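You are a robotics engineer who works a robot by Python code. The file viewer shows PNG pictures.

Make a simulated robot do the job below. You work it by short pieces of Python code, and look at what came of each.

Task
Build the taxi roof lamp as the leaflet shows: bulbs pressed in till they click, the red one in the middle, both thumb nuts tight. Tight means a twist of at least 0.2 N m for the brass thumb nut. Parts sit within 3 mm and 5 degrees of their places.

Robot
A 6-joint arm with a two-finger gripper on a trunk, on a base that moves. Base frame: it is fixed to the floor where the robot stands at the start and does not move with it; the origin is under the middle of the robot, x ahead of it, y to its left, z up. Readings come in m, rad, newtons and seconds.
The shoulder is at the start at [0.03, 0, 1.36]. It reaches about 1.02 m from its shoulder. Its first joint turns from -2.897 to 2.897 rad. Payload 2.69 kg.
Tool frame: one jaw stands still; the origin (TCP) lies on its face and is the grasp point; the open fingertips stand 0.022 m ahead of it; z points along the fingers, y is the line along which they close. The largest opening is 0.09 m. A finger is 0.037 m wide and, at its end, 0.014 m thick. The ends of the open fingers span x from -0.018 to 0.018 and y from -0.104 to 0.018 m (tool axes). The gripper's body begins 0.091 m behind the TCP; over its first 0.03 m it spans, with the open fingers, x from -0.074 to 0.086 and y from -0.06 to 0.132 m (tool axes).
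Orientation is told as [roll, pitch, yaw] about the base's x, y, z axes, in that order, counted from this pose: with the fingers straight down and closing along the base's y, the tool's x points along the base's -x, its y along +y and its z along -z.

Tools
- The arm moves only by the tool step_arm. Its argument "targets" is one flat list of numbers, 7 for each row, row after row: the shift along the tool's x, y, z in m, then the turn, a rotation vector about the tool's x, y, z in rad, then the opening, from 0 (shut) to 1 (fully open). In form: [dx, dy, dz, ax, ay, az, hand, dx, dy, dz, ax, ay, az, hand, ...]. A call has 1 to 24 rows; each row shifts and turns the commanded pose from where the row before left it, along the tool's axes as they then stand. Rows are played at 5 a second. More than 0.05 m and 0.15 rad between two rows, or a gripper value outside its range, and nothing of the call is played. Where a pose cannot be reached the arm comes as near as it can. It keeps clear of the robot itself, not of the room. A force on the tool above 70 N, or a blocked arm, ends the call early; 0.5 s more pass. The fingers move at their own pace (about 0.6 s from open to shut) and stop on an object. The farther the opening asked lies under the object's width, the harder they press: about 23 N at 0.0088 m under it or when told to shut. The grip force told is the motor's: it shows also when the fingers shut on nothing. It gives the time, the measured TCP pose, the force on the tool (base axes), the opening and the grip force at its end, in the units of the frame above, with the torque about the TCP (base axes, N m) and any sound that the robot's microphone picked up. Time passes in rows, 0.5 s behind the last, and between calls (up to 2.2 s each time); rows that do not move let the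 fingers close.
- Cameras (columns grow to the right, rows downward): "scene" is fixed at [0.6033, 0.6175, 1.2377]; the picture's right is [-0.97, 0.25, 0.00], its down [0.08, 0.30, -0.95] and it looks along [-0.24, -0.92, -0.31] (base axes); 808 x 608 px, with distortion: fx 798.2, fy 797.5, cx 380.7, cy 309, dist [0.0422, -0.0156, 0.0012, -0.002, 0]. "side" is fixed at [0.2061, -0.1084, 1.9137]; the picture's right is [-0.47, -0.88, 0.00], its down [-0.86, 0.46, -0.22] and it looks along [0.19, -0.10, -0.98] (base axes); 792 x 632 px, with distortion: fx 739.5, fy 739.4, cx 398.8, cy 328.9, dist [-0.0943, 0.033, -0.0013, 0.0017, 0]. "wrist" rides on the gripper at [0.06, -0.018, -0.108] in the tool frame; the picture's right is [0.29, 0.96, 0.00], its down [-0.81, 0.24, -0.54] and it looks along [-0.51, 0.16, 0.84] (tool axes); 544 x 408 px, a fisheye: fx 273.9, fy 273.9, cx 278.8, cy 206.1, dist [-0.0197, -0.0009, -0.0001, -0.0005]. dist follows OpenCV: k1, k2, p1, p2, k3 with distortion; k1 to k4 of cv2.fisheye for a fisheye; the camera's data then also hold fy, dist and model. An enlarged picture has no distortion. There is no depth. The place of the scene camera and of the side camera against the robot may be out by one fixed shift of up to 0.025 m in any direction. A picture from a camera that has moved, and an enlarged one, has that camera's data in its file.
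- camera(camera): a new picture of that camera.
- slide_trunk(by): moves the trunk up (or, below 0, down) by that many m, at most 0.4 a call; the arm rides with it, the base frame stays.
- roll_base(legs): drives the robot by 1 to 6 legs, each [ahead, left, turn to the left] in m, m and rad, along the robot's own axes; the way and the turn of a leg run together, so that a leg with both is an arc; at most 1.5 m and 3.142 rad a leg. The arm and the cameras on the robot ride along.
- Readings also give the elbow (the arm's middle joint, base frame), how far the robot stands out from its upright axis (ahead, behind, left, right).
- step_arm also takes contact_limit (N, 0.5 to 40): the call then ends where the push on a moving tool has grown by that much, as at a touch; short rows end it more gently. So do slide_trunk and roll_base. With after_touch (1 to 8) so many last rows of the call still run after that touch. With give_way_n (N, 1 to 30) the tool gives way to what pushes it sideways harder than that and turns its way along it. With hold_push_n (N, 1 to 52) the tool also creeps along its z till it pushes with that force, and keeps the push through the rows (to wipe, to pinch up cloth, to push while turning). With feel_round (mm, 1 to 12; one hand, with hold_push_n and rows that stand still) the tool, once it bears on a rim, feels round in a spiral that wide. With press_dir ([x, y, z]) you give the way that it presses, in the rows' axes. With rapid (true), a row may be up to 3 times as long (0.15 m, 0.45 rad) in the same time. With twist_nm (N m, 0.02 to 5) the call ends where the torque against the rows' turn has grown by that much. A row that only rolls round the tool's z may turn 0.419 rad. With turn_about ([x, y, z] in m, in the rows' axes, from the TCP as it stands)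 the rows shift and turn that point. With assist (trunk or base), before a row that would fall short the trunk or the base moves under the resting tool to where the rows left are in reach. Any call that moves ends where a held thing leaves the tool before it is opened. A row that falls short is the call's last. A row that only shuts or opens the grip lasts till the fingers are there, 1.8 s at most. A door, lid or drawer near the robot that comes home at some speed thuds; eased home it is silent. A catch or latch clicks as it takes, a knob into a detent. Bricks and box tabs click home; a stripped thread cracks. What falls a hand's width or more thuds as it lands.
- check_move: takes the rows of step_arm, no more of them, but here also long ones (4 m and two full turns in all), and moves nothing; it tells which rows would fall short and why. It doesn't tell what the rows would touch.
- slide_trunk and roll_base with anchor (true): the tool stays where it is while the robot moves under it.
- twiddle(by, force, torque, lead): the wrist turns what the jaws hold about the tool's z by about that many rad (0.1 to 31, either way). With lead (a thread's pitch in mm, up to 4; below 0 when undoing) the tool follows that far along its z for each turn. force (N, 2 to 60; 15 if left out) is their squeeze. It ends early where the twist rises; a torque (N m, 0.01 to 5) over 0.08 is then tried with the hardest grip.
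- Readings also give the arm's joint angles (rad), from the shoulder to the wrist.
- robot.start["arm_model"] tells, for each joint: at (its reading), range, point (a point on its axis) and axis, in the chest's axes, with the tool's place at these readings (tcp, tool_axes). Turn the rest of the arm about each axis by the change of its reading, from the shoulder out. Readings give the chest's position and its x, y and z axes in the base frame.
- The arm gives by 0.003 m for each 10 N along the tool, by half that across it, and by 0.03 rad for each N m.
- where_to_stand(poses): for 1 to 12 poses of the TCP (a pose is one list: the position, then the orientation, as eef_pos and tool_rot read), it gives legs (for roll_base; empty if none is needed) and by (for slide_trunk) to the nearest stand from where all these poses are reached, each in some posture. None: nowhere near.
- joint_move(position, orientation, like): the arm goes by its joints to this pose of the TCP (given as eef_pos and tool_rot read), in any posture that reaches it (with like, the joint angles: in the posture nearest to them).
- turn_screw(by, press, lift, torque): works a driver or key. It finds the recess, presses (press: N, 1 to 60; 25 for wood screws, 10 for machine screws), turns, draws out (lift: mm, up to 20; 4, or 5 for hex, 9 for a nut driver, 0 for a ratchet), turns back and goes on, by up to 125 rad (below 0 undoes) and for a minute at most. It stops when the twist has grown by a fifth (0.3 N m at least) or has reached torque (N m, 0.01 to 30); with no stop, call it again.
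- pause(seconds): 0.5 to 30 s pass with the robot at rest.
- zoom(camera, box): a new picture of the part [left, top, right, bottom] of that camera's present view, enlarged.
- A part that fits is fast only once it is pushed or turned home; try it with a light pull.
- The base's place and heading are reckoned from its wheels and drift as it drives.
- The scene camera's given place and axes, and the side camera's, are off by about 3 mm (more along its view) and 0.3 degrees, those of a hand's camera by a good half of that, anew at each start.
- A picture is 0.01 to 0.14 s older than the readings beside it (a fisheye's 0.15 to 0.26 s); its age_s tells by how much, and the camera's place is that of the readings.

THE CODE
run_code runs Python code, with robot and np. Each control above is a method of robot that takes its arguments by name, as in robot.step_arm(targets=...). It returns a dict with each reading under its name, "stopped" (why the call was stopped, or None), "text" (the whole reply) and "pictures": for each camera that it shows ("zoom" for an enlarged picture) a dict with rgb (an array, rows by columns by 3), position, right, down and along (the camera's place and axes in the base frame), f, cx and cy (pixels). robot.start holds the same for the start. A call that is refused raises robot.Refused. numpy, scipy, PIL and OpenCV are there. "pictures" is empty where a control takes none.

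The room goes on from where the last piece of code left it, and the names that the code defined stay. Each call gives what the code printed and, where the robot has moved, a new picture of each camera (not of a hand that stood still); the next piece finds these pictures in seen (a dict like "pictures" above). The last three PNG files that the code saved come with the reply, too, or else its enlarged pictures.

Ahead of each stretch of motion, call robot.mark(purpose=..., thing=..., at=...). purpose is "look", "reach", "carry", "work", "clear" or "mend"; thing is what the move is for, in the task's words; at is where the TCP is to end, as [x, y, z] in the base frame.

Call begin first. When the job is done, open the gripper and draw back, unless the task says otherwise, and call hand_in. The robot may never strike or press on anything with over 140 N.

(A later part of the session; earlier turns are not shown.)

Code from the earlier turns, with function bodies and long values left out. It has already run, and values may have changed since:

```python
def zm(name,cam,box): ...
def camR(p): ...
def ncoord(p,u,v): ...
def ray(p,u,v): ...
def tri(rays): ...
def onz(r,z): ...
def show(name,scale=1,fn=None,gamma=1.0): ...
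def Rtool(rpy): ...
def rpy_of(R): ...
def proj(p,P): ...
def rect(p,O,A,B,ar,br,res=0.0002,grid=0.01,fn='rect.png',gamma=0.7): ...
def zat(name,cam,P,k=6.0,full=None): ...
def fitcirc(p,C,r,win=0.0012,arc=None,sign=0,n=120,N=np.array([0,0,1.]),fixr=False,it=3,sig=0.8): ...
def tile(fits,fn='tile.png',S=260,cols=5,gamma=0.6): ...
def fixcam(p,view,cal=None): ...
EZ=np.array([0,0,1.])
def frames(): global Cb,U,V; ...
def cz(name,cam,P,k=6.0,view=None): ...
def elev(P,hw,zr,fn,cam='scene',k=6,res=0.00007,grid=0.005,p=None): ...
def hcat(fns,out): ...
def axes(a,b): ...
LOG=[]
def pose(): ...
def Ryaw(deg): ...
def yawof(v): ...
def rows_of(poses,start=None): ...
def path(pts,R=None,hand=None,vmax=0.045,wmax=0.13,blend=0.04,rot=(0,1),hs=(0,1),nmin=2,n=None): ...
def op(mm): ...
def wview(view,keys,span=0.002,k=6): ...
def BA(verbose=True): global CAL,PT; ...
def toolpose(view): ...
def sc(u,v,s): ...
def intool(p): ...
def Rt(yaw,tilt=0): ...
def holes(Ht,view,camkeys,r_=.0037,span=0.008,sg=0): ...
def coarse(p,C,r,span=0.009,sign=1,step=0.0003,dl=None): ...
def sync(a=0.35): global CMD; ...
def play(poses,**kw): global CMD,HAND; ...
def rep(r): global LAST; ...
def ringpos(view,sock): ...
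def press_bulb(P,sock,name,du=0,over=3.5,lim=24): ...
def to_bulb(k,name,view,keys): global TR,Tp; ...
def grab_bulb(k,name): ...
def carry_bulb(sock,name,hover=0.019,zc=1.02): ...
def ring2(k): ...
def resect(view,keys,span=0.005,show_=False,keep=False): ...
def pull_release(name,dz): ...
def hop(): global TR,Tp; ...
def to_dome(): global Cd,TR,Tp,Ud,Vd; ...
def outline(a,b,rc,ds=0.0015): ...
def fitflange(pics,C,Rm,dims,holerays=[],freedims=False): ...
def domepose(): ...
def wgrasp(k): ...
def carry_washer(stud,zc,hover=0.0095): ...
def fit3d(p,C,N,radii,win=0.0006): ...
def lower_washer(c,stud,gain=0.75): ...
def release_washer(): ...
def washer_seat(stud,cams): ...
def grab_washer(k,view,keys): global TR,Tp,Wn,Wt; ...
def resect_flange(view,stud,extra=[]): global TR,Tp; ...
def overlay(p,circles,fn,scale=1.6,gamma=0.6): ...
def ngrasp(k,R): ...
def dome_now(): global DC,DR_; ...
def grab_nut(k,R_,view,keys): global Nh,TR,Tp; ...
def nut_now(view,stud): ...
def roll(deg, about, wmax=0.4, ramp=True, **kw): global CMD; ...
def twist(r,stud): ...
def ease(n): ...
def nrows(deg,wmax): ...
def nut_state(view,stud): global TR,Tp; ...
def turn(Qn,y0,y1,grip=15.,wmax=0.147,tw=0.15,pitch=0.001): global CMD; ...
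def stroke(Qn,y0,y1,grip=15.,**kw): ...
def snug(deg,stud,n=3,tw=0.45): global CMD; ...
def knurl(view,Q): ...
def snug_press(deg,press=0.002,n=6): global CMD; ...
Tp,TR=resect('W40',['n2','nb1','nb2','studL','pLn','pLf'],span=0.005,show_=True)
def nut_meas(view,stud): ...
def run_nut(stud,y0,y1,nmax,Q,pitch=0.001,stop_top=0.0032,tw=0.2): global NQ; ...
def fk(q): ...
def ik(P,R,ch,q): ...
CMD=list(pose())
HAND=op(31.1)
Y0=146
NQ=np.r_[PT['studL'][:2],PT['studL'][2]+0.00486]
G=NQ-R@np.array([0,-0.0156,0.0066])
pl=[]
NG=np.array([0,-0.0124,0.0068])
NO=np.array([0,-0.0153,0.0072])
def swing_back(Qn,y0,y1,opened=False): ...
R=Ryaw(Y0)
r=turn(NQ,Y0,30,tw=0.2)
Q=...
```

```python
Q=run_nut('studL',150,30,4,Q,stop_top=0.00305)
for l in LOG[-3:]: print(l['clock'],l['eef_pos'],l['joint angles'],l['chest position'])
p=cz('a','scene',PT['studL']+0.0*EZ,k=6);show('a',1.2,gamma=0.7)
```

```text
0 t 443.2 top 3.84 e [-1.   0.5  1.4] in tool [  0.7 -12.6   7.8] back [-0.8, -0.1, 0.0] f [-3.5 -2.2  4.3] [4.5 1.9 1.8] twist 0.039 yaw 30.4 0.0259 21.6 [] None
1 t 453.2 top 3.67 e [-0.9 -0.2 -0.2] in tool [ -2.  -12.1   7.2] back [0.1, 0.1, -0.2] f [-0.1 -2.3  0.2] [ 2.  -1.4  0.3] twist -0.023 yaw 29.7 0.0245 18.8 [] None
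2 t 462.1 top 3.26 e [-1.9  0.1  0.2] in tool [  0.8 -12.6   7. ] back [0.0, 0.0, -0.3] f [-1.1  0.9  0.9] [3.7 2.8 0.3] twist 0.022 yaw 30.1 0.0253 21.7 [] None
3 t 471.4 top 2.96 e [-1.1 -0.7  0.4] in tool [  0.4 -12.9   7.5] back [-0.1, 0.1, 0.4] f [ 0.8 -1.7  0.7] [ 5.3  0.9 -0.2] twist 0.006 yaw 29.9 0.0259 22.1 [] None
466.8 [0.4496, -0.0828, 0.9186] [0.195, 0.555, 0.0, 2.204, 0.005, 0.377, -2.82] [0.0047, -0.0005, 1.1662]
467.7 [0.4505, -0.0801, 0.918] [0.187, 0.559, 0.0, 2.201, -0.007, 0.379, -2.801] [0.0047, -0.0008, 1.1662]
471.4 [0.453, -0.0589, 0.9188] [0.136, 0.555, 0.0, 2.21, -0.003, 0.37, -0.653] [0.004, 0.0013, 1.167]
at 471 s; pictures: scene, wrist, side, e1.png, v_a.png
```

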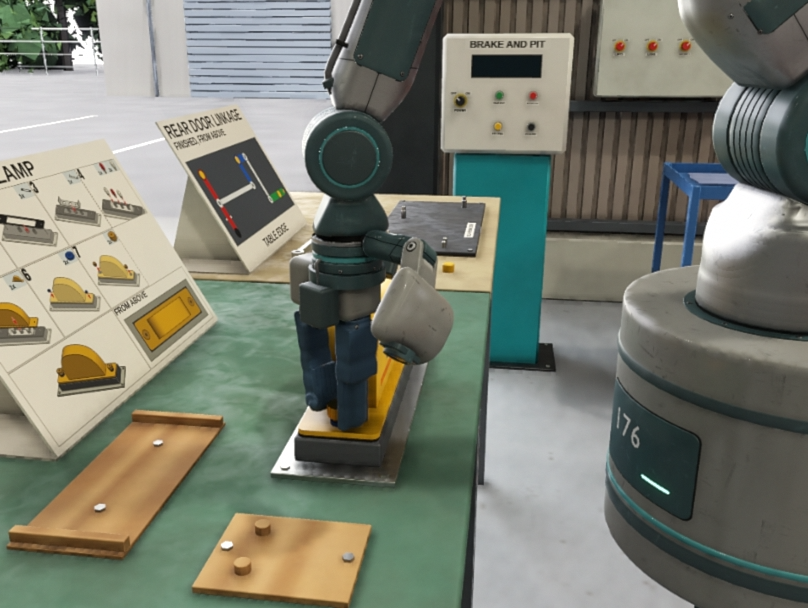

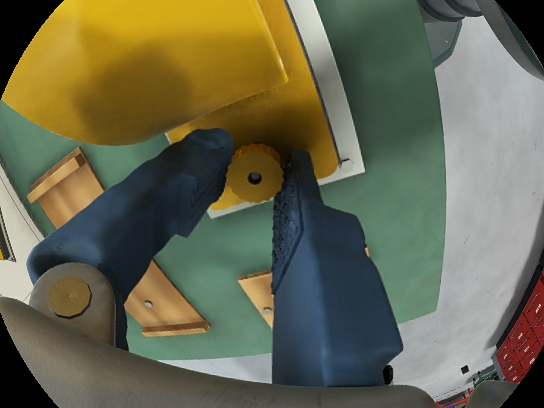

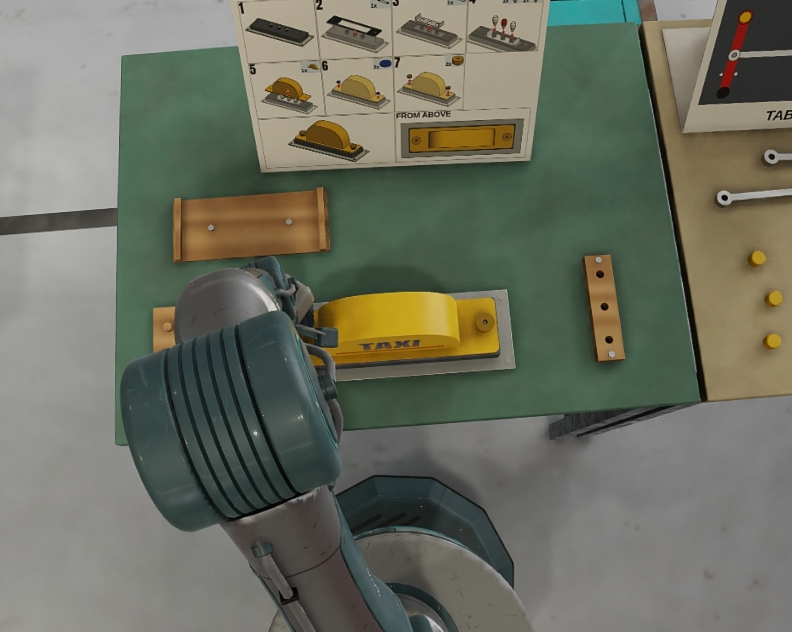

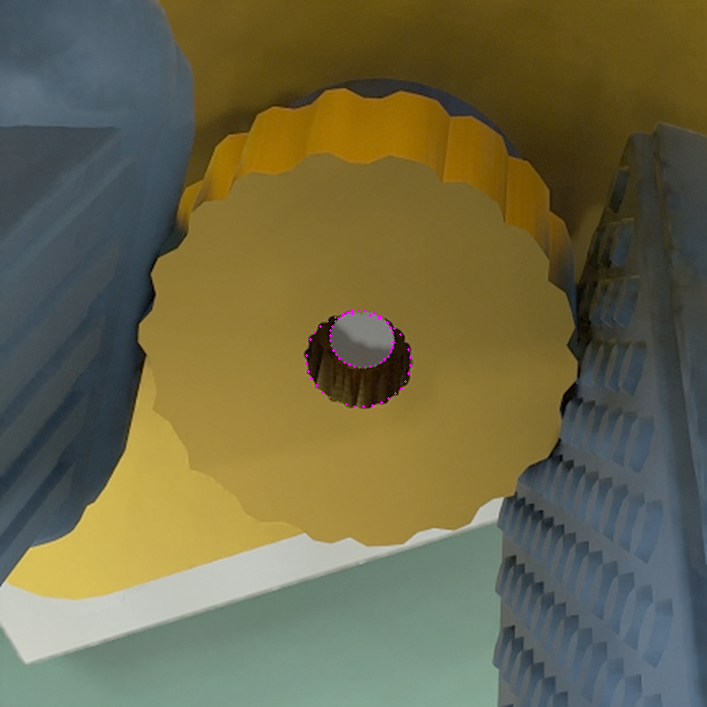

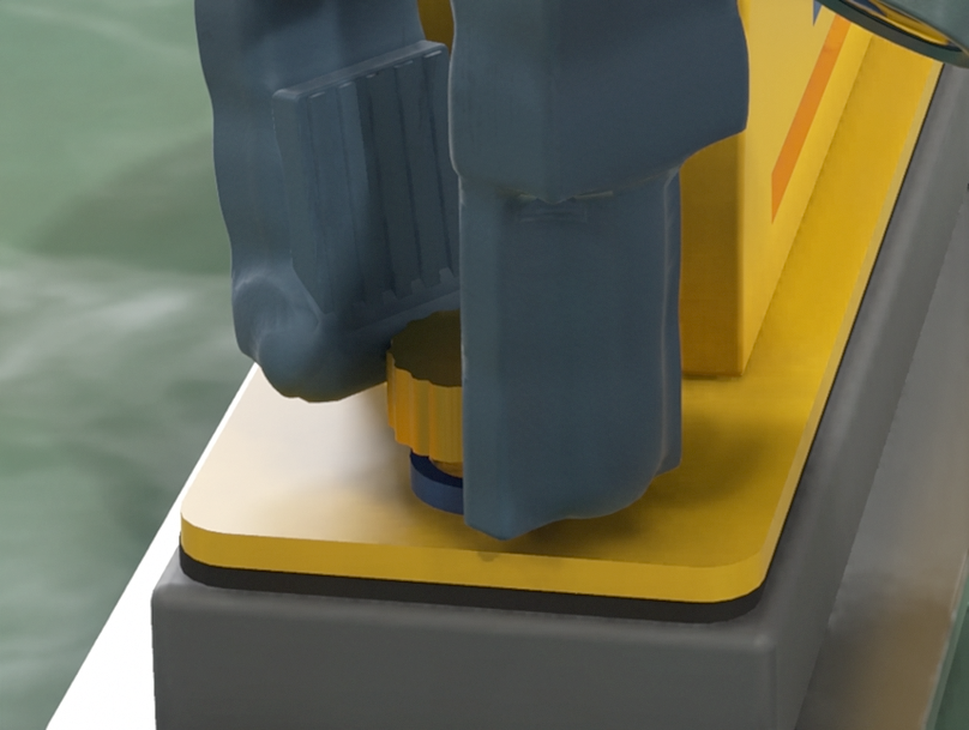

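```python
NQ=np.r_[PT['studL'][:2],Q[2]-0.0005]
r0=swing_back(NQ,30,150)
resect_flange('W39','studL');e=Tp-CMD[0];print('e',e)
assert not r0['stopped'] and np.linalg.norm(e)<0.004
CMD[0]=CMD[0]+np.array([0.4,0.4,0.7])*e
R=Ryaw(150);play([(NQ-R@NG,R,op(26.5)),(NQ-R@NG,R,op(21)),(NQ-R@NG,R,op(13))])
Q=nut_state('W38','studL');print('knurl',knurl('W38',Q))
r=turn(NQ,150,40,grip=13.,wmax=0.09,tw=0.24)
Q=nut_state('W38','studL');print('knurl',knurl('W38',Q))
```

```text
{'stopped': None, 'clock': 476.0, 'eef_pos': [0.4495, -0.0836, 0.9159], 'tool_rot': [-0.001, 0.003, 2.621], 'ft_force': [-0.3, -0.5, 0.4], 'torque': [0.01, 0.03, 0.01], 'opening': 0.0319, 'grip_force': 0.1}
  extra {'stops so far': '1, the hardest at 118 N'}
  err mm [-1.07 -2.42 -0.61] mrad [-0.6 -3.1  3. ] j [0.195, 0.559, 0.0, 2.206, 0.0, 0.372, -2.817]
flange n [52, 46] med px 0.25 tool [ 0.4492 -0.0827  0.9174] [0.0001 0.0031 2.5943] vs reading [-0.28  0.91  1.55]
e [-0.0014 -0.0015  0.0009]
{'stopped': None, 'clock': 477.2, 'eef_pos': [0.4516, -0.0803, 0.9165], 'tool_rot': [0.005, 0.002, 2.618], 'ft_force': [0.9, -0.3, 0.7], 'torque': [-0.03, -0.01, 0.0], 'opening': 0.0249, 'grip_force': 22.6}
  extra {'mean force': [-0.15, -1.09, 0.25], 'stops so far': '1, the hardest at 118 N'}
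  err mm [ 0.23 -0.5   0.21] mrad [-5.3  0.8  0. ] j [0.187, 0.562, 0.0, 2.199, -0.014, 0.377, -2.791]
flange n [51, 36] med px 0.09 tool [ 0.4513 -0.0796  0.9167] [0.0041 0.0014 2.6166] vs reading [-0.33  0.68  0.22]
nut top [-0.    0.02  2.87] by stud tip 3.03 0.007 [ 0.07 -0.04  0.  ] in tool [  0.15 -12.34   6.76] yaw 149.9
knurl 14.91
{'stopped': 'stopped in row 12: the torque grew by the amount asked; the commanded pose is now the measured one', 'clock': 480.7, 'eef_pos': [0.446, -0.0688, 0.9161], 'tool_rot': [-0.003, -0.001, 1.671], 'ft_force': [2.2, 0.4, -0.1], 'torque': [-0.03, 0.0, -0.11], 'opening': 0.0242, 'grip_force': 21.6}
  extra {'stops so far': '1, the hardest at 118 N'}
  err mm [0. 0. 0.] mrad [ -0.2  -3.3 972.9] j [0.169, 0.553, 0.0, 2.224, 0.007, 0.36, -1.845]
  twist -0.112
flange n [37, 22] med px 0.25 tool [ 0.4456 -0.0701  0.9162] [-0.0031 -0.0004  1.6686] vs reading [-0.39 -1.26  0.15]
nut top [0.11 0.08 2.91] by stud tip 2.97 0.008 [0.15 0.   0.  ] in tool [  0.17 -12.12   6.34] yaw 95.6
knurl 14.87
at 481 s; pictures: scene, wrist, side, e1.png
```

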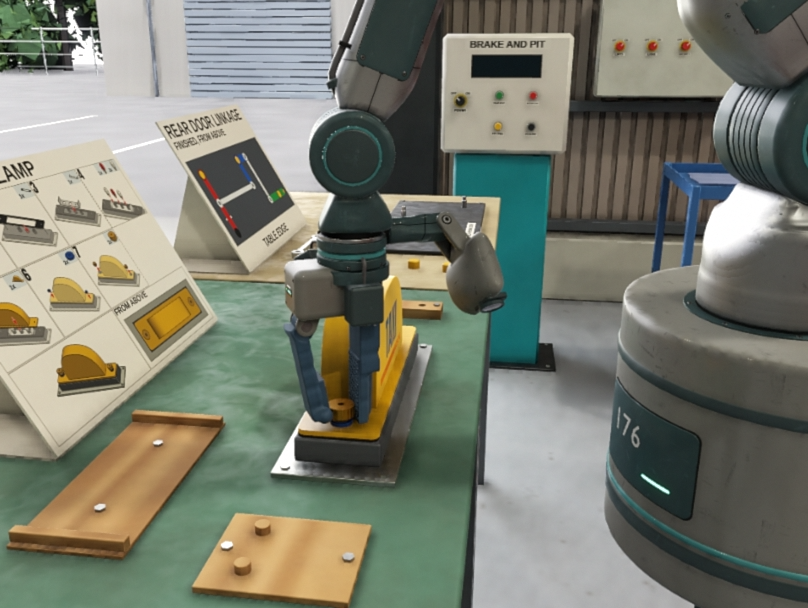

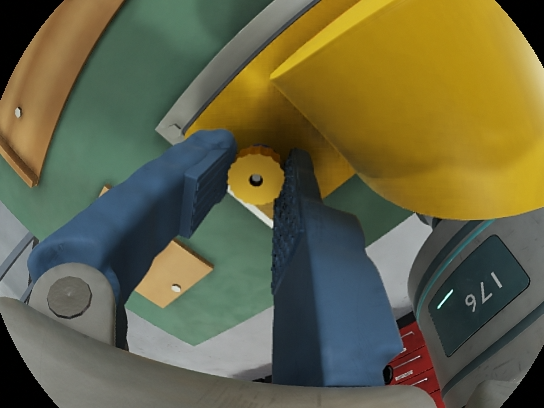

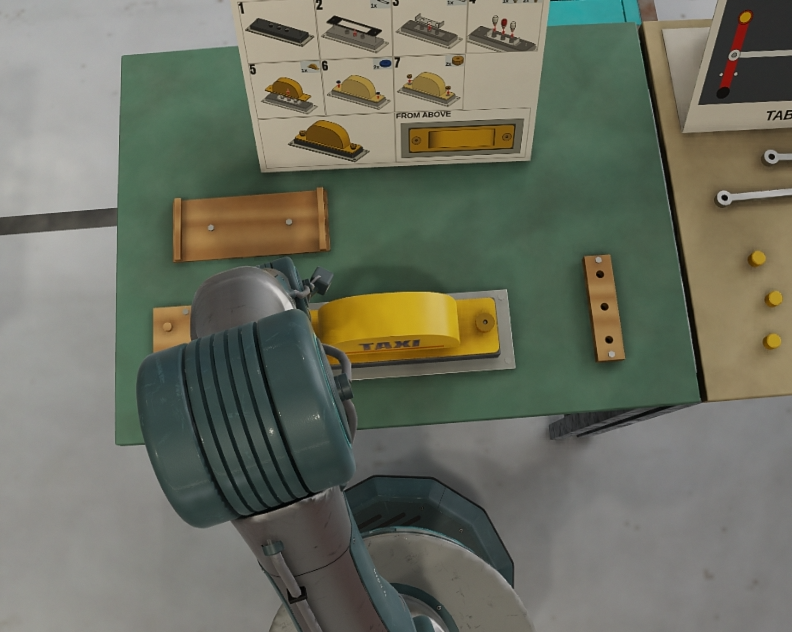

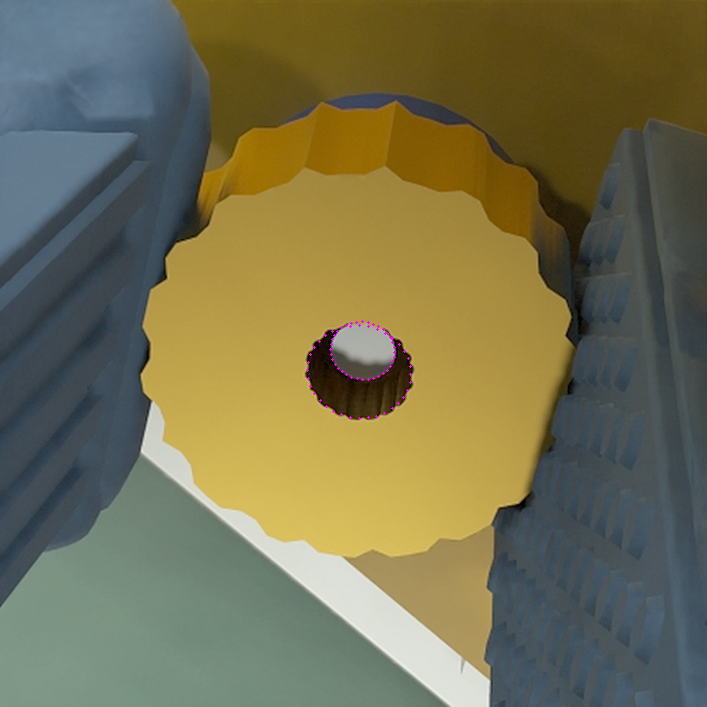

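```python
r=snug(14,'studL',n=6,tw=0.6)
Q=nut_state('W38','studL');print('knurl',knurl('W38',Q));print(r['text'])
p=cz('a','scene',PT['studL']+0.0*EZ,k=6);show('a',1.2,gamma=0.7)
```

```text
{'stopped': None, 'clock': 483.6, 'eef_pos': [0.447, -0.0689, 0.9159], 'tool_rot': [-0.002, 0.006, 1.442], 'ft_force': [-1.2, -1.6, 1.6], 'torque': [0.01, -0.01, 0.24], 'opening': 0.0245, 'grip_force': 21.9}
  extra {'mean force': [-0.65, -1.27, 0.74], 'stops so far': '1, the hardest at 118 N'}
  err mm [ 0.9  -3.06 -0.2 ] mrad [-6.8  1.9 15.3] j [0.159, 0.553, 0.0, 2.222, -0.014, 0.363, -1.59]
twist about the stud 0.262
flange n [21, 18] med px 0.19 tool [ 0.4446 -0.0701  0.9163] [-0.0015  0.0059  1.4427] vs reading [-2.41 -1.15  0.43]
nut top [-0.78 -0.33 -1.45] by stud tip 0.01 0.043 [-0.05 -0.75  0.  ] in tool [ -2.61 -11.88  10.75] yaw 82.7
knurl 1.01
clock: 483.6
eef_pos: [0.447, -0.0689, 0.9159]
tool_rot: [-0.002, 0.006, 1.442]
ft_force: [-1.2, -1.6, 1.6]
mean force: [-0.65, -1.27, 0.74]
torque: [0.01, -0.01, 0.24]
opening: 0.0245
grip_force: 21.9
joint angles: [0.159, 0.553, 0.0, 2.222, -0.014, 0.363, -1.59]
elbow: [0.272, -0.0389, 1.494]
joints allow a turn about the tool's z of: [4.538, -1.396]
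trunk travel left (down, up): [-0.236, 0.304]
robot x, y, heading: [0.002, 0.0012, 0.004]
stands out: [0.508, 0.27, 0.27, 0.27]
chest position: [0.0026, -0.0, 1.1675]
chest axes: [[1.0, -0.0001, -0.0026], [0.0001, 1.0, 0.0006], [0.0026, -0.0006, 1.0]]
stops so far: 1, the hardest at 118 N
at 484 s; pictures: scene, wrist, side, e1.png, v_a.png
```

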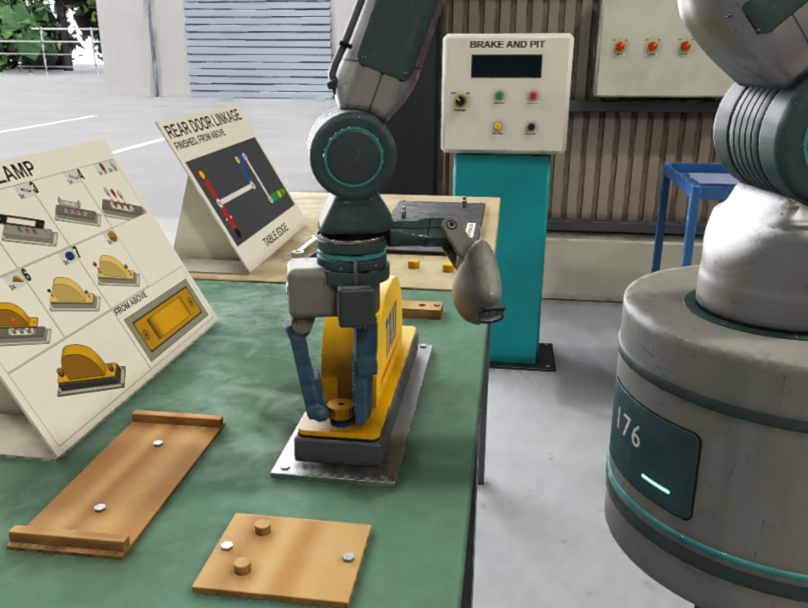

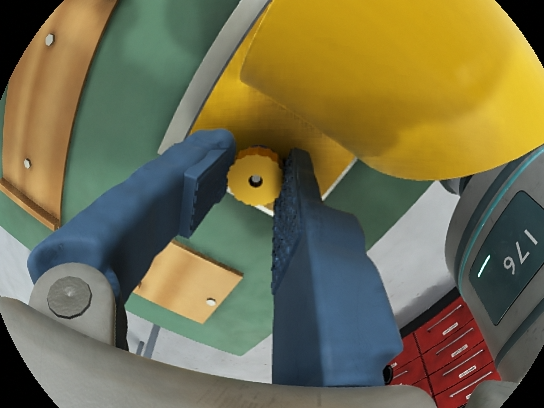

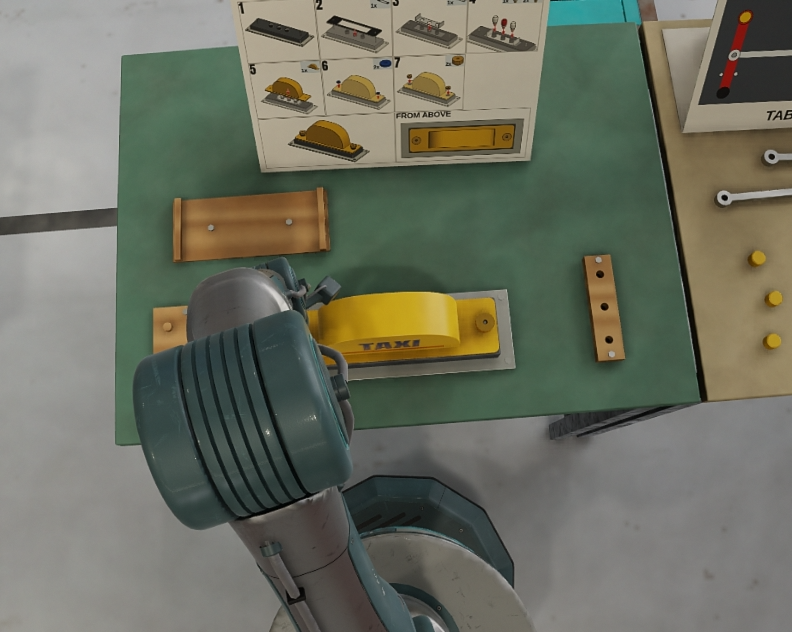

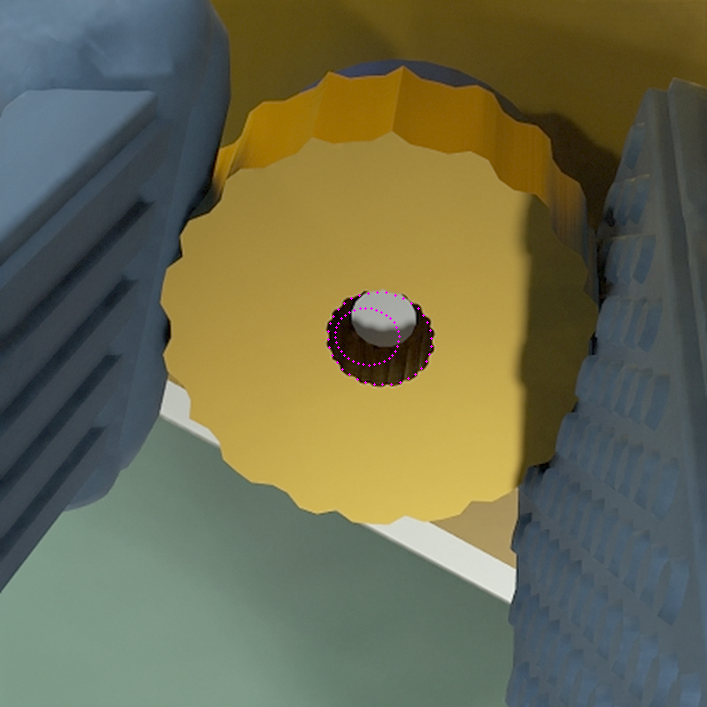

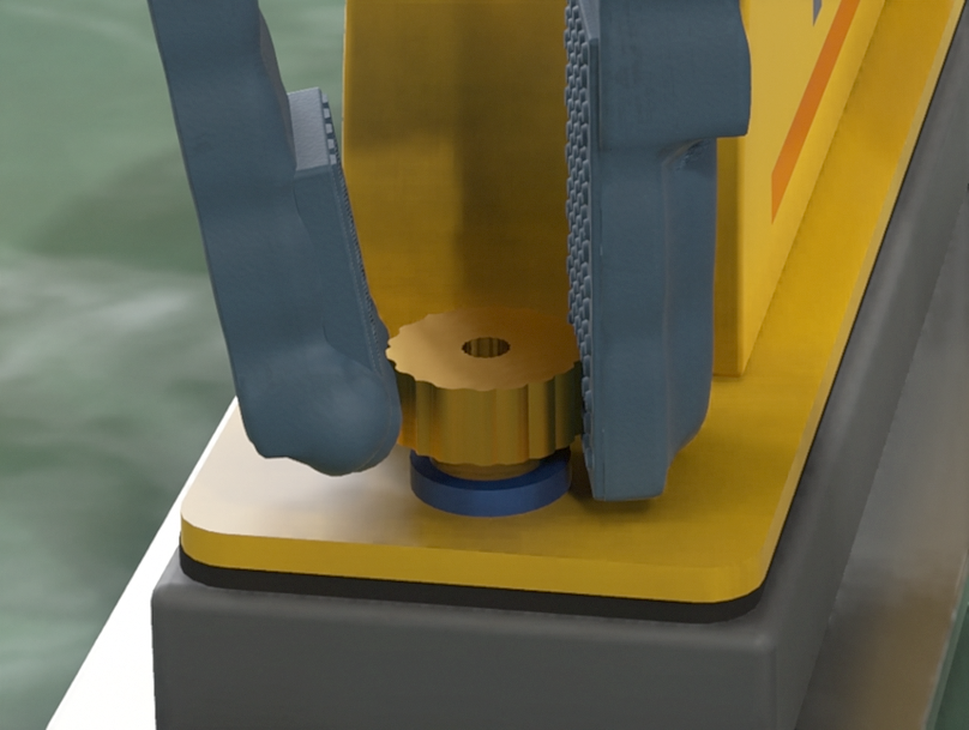

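```python
Q=Tp+TR@np.array([0.0,-0.0122,0.0063])
zm('k0','wrist',[215,135,300,220])
r=snug(6,'studL',n=4,tw=0.55)
zm('k1','wrist',[215,135,300,220]);print(r.get('heard'),r['mean force'],r['torque'])
```

```text
{'stopped': None, 'clock': 484.9, 'eef_pos': [0.4456, -0.0667, 0.9164], 'tool_rot': [0.0, 0.003, 1.337], 'ft_force': [-1.7, 0.5, 0.9], 'torque': [0.01, 0.08, 0.33], 'opening': 0.0251, 'grip_force': 22.5}
  extra {'mean force': [-2.06, 0.76, 0.43], 'stops so far': '1, the hardest at 118 N'}
  err mm [-0.75 -2.11  0.3 ] mrad [-3.2  3.9 15.1] j [0.157, 0.553, 0.0, 2.22, -0.007, 0.365, -1.487]
twist about the stud 0.329
None [-2.06, 0.76, 0.43] [0.01, 0.08, 0.33]
at 485 s; pictures: scene, wrist, side, 1459_zoom.png, 1461_zoom.png
```

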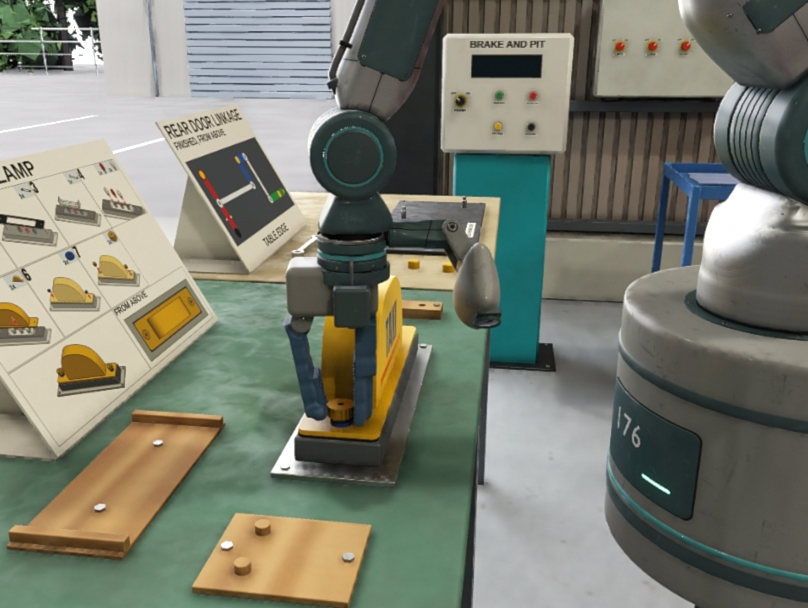

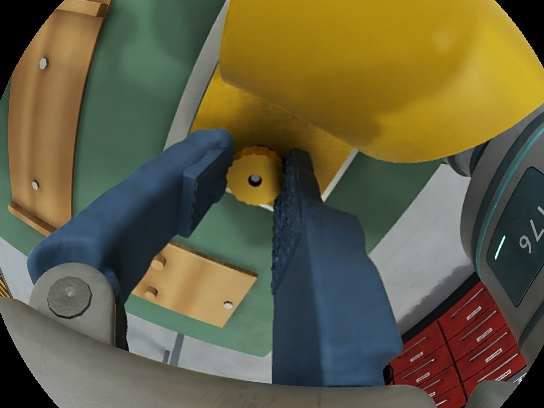

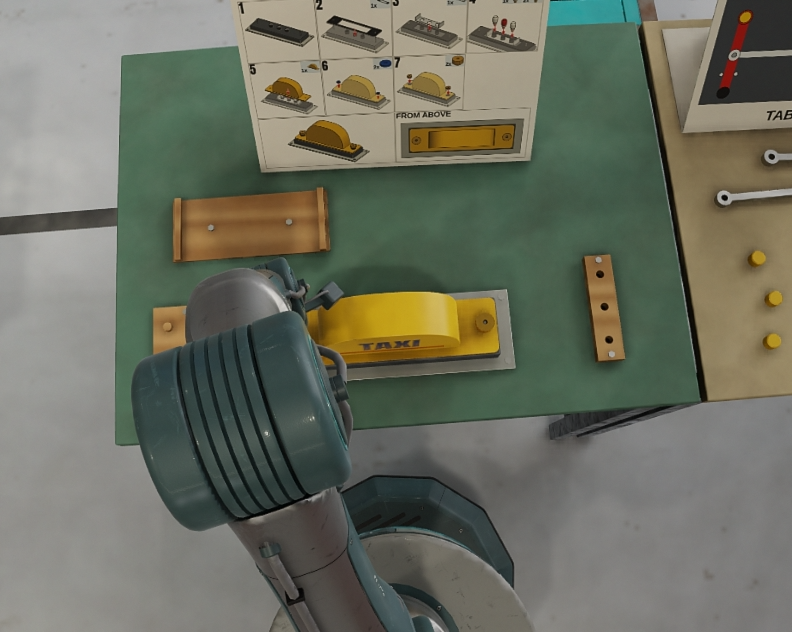

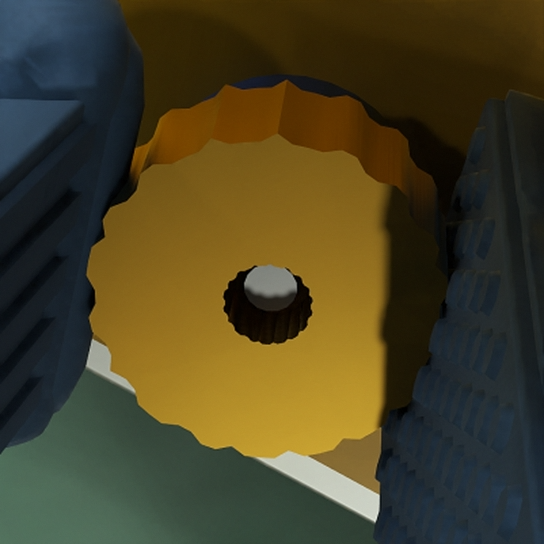

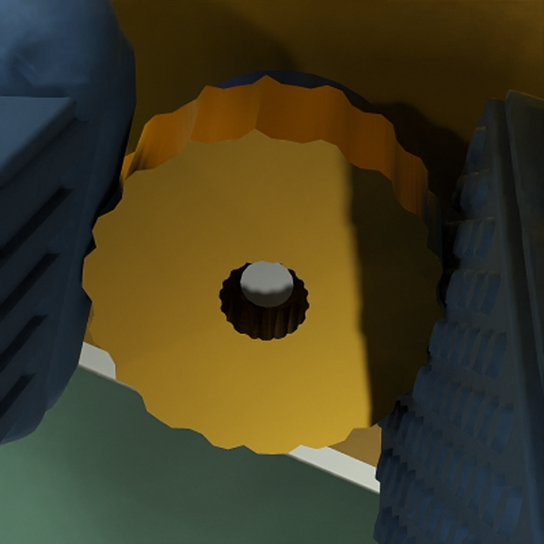

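```python
p0,R0=CMD[0].copy(),CMD[1].copy()
E=p0+0.003*R0[:,1]+0.15*V-0.03*U;E[2]=1.07
robot.mark(purpose='clear',thing='thumb nut',at=E.tolist())
pl=[(p0,R0,op(23)),(p0,R0,op(29)),(p0+0.002*R0[:,1],R0,op(34)),(p0+0.003*R0[:,1]+0.001*EZ,R0,op(38))]
sv=(CMD,HAND);CMD=[pl[-1][0],R0];HAND=op(38)
pl+=path([np.r_[CMD[0][:2],1.07],E],hand=1.0,hs=(0.2,0.9),blend=[(0.09,0.09)])
CMD,HAND=sv
print(len(pl),robot.check_move(targets=rows_of(pl))['text'])
r=play(pl)
dome_now()
p=cz('a','scene',PT['studL']+0.0*EZ,k=6);show('a',1.2,gamma=0.7)
p=cz('b','side',Cb,k=3);show('b',1.3,gamma=0.8)
p=cz('c','scene',Cb,k=3);show('c',1.2,gamma=0.8)
```

```text
12 every row is in reach
{'stopped': None, 'clock': 488.6, 'eef_pos': [0.4752, 0.0838, 1.0695], 'tool_rot': [-0.002, -0.001, 1.323], 'ft_force': [0.0, -0.2, 0.6], 'torque': [0.01, 0.01, 0.02], 'opening': 0.0901, 'grip_force': 0.0}
  extra {'stops so far': '1, the hardest at 118 N'}
  err mm [-0.93 -1.79 -0.5 ] mrad [  -1.    -2.2 1323. ] j [-0.185, 0.293, 0.0, 2.056, 0.002, 0.787, -1.141]
n [163, 165] med px 0.08 dims [ 40.0087 155.0051   8.234    5.0375]
dome [-0.22  0.92  0.  ] [-0.0013  0.0024 -0.0004]
at 489 s; pictures: scene, wrist, side, v_a.png, v_b.png, v_c.png
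```

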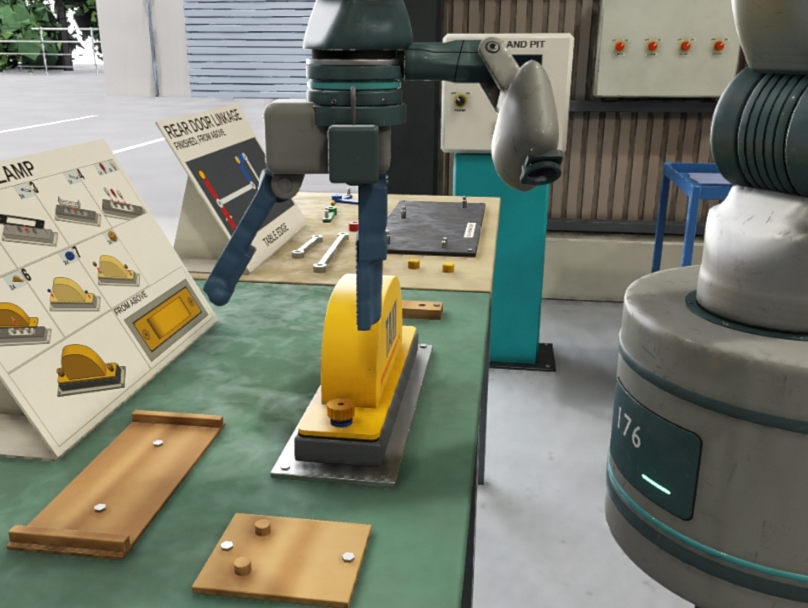

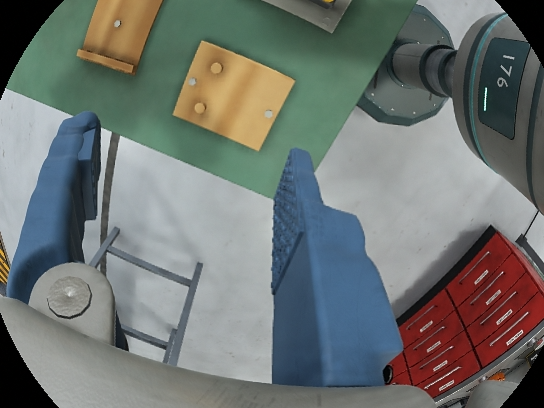

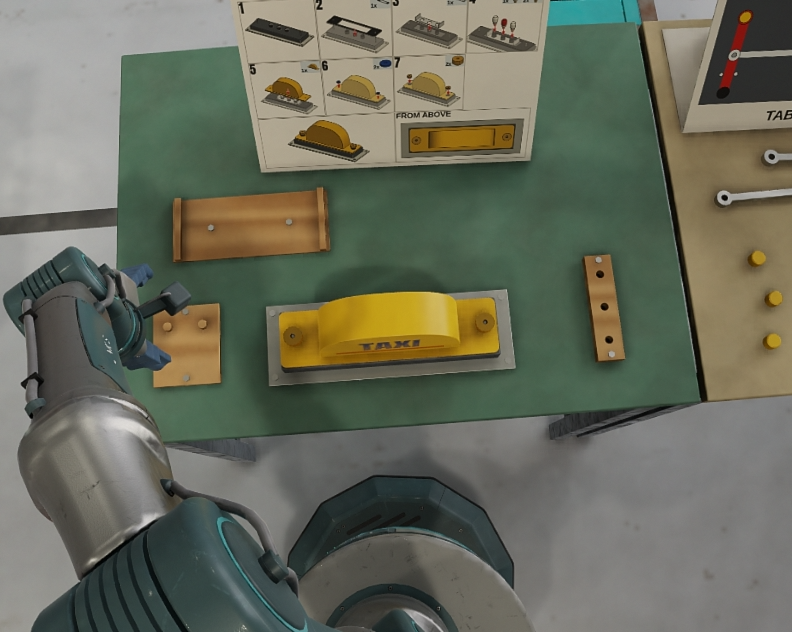

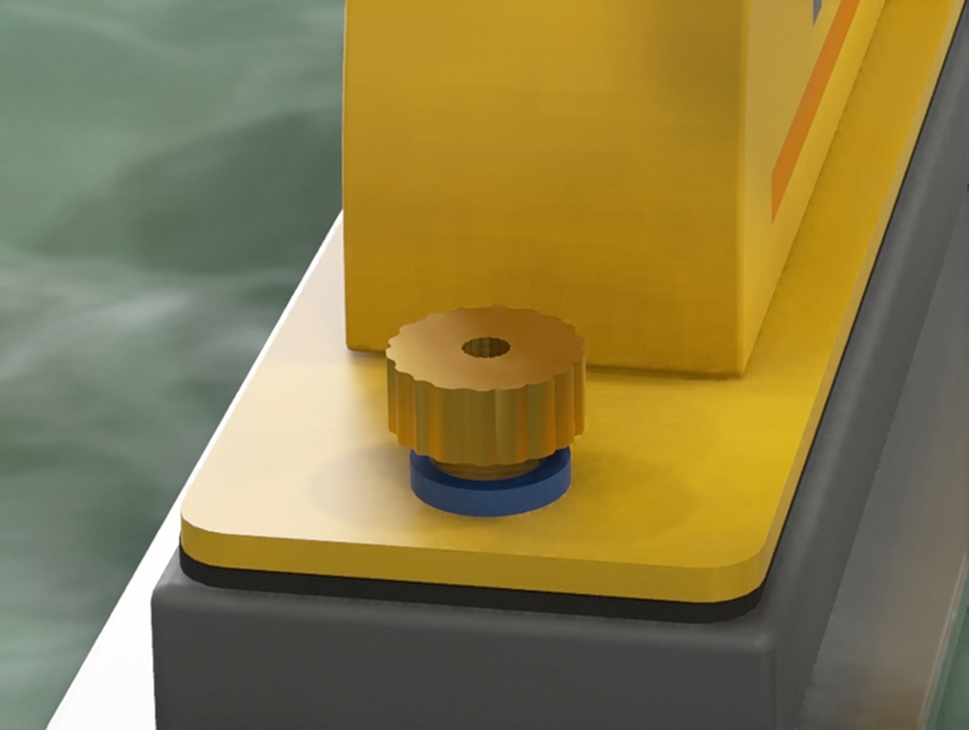

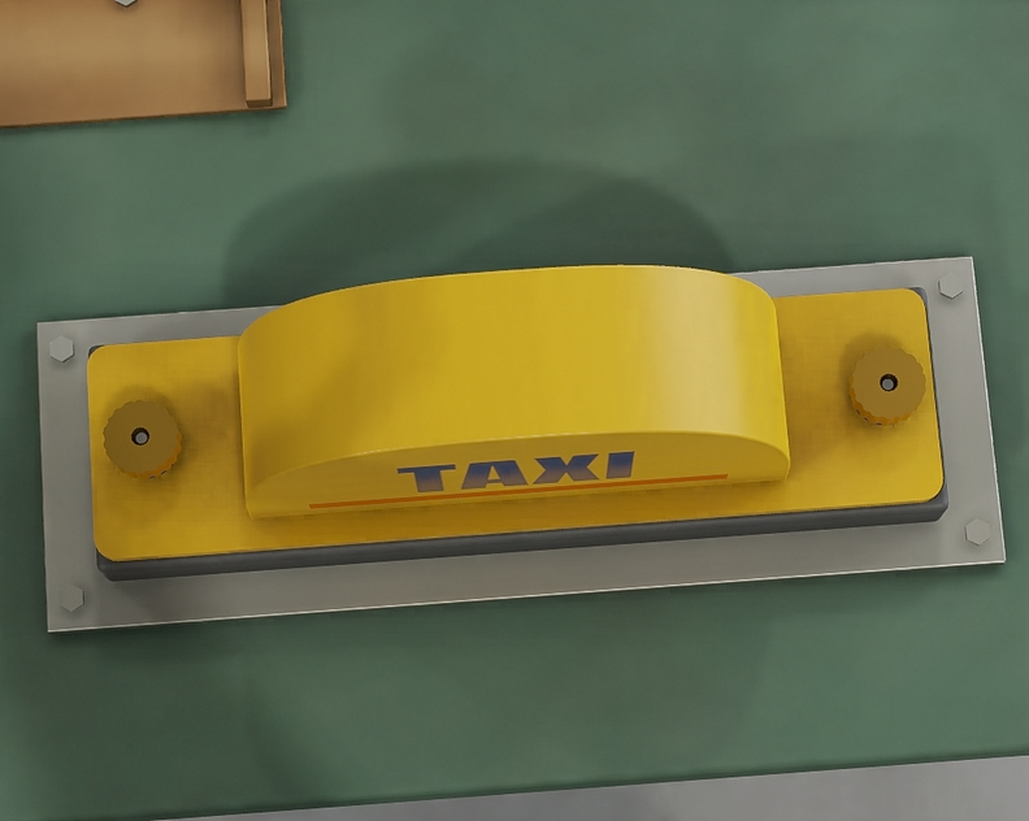

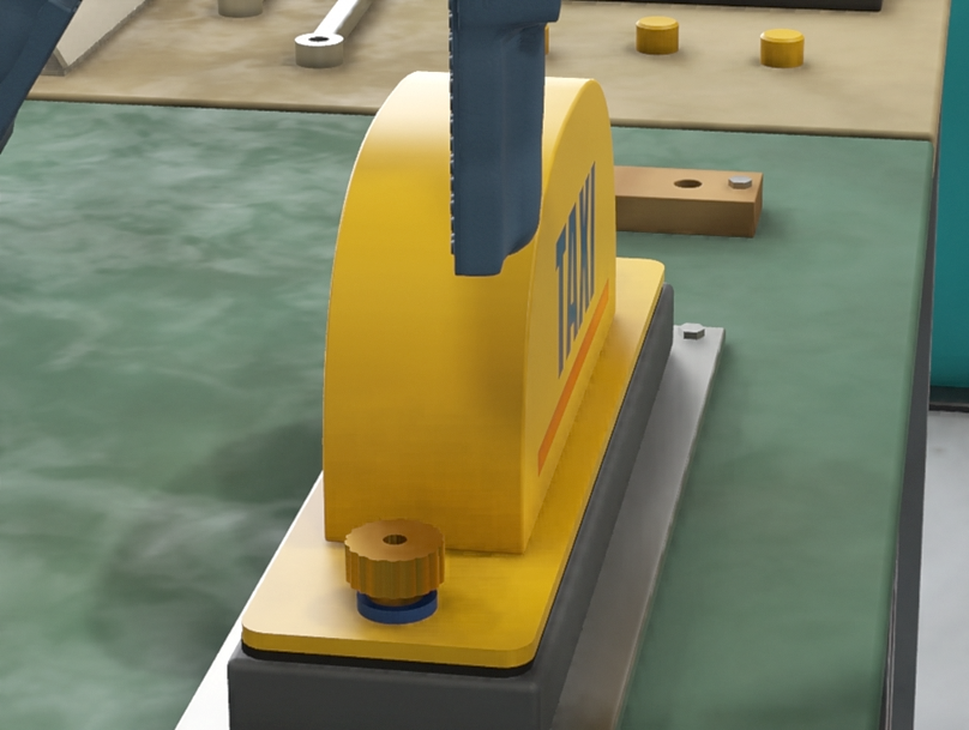

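```python
print([(l['clock'],l['heard']) for l in LOG if 'heard' in l])
C0=Cb-0.017*EZ
a=cz('f1','side',C0+0.125*V);b=cz('f2','side',C0-0.125*V)
```

```text
[(55.5, 'snap'), (71.3, 'snap'), (74.7, 'pop'), (87.9, 'snap'), (97.5, 'snap')]
at 489 s; pictures: 1471_zoom.png, 1472_zoom.png
```

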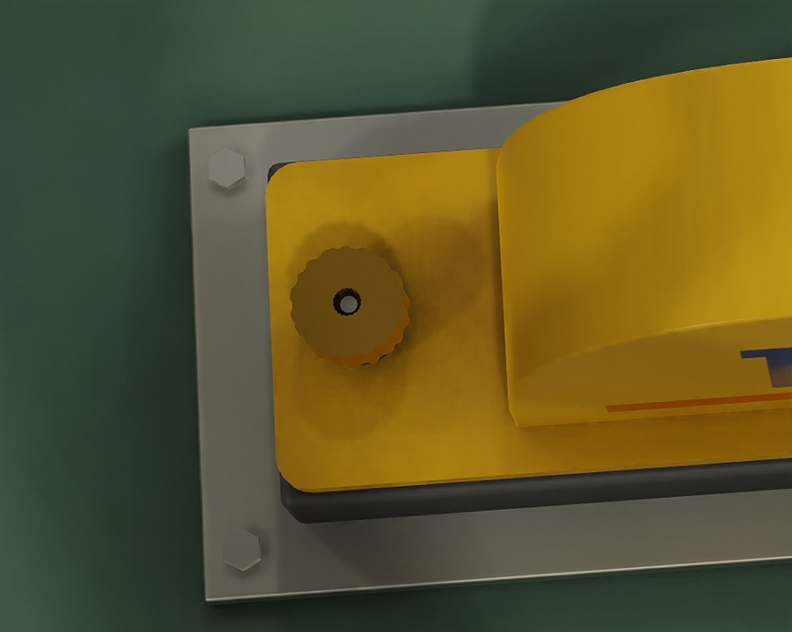

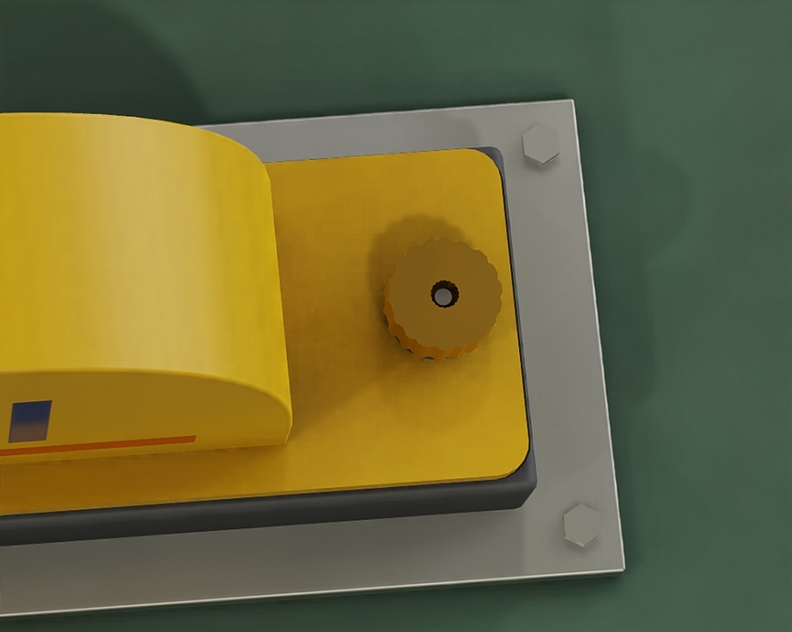

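Request:
hand_in()

```text
Handed in.
```

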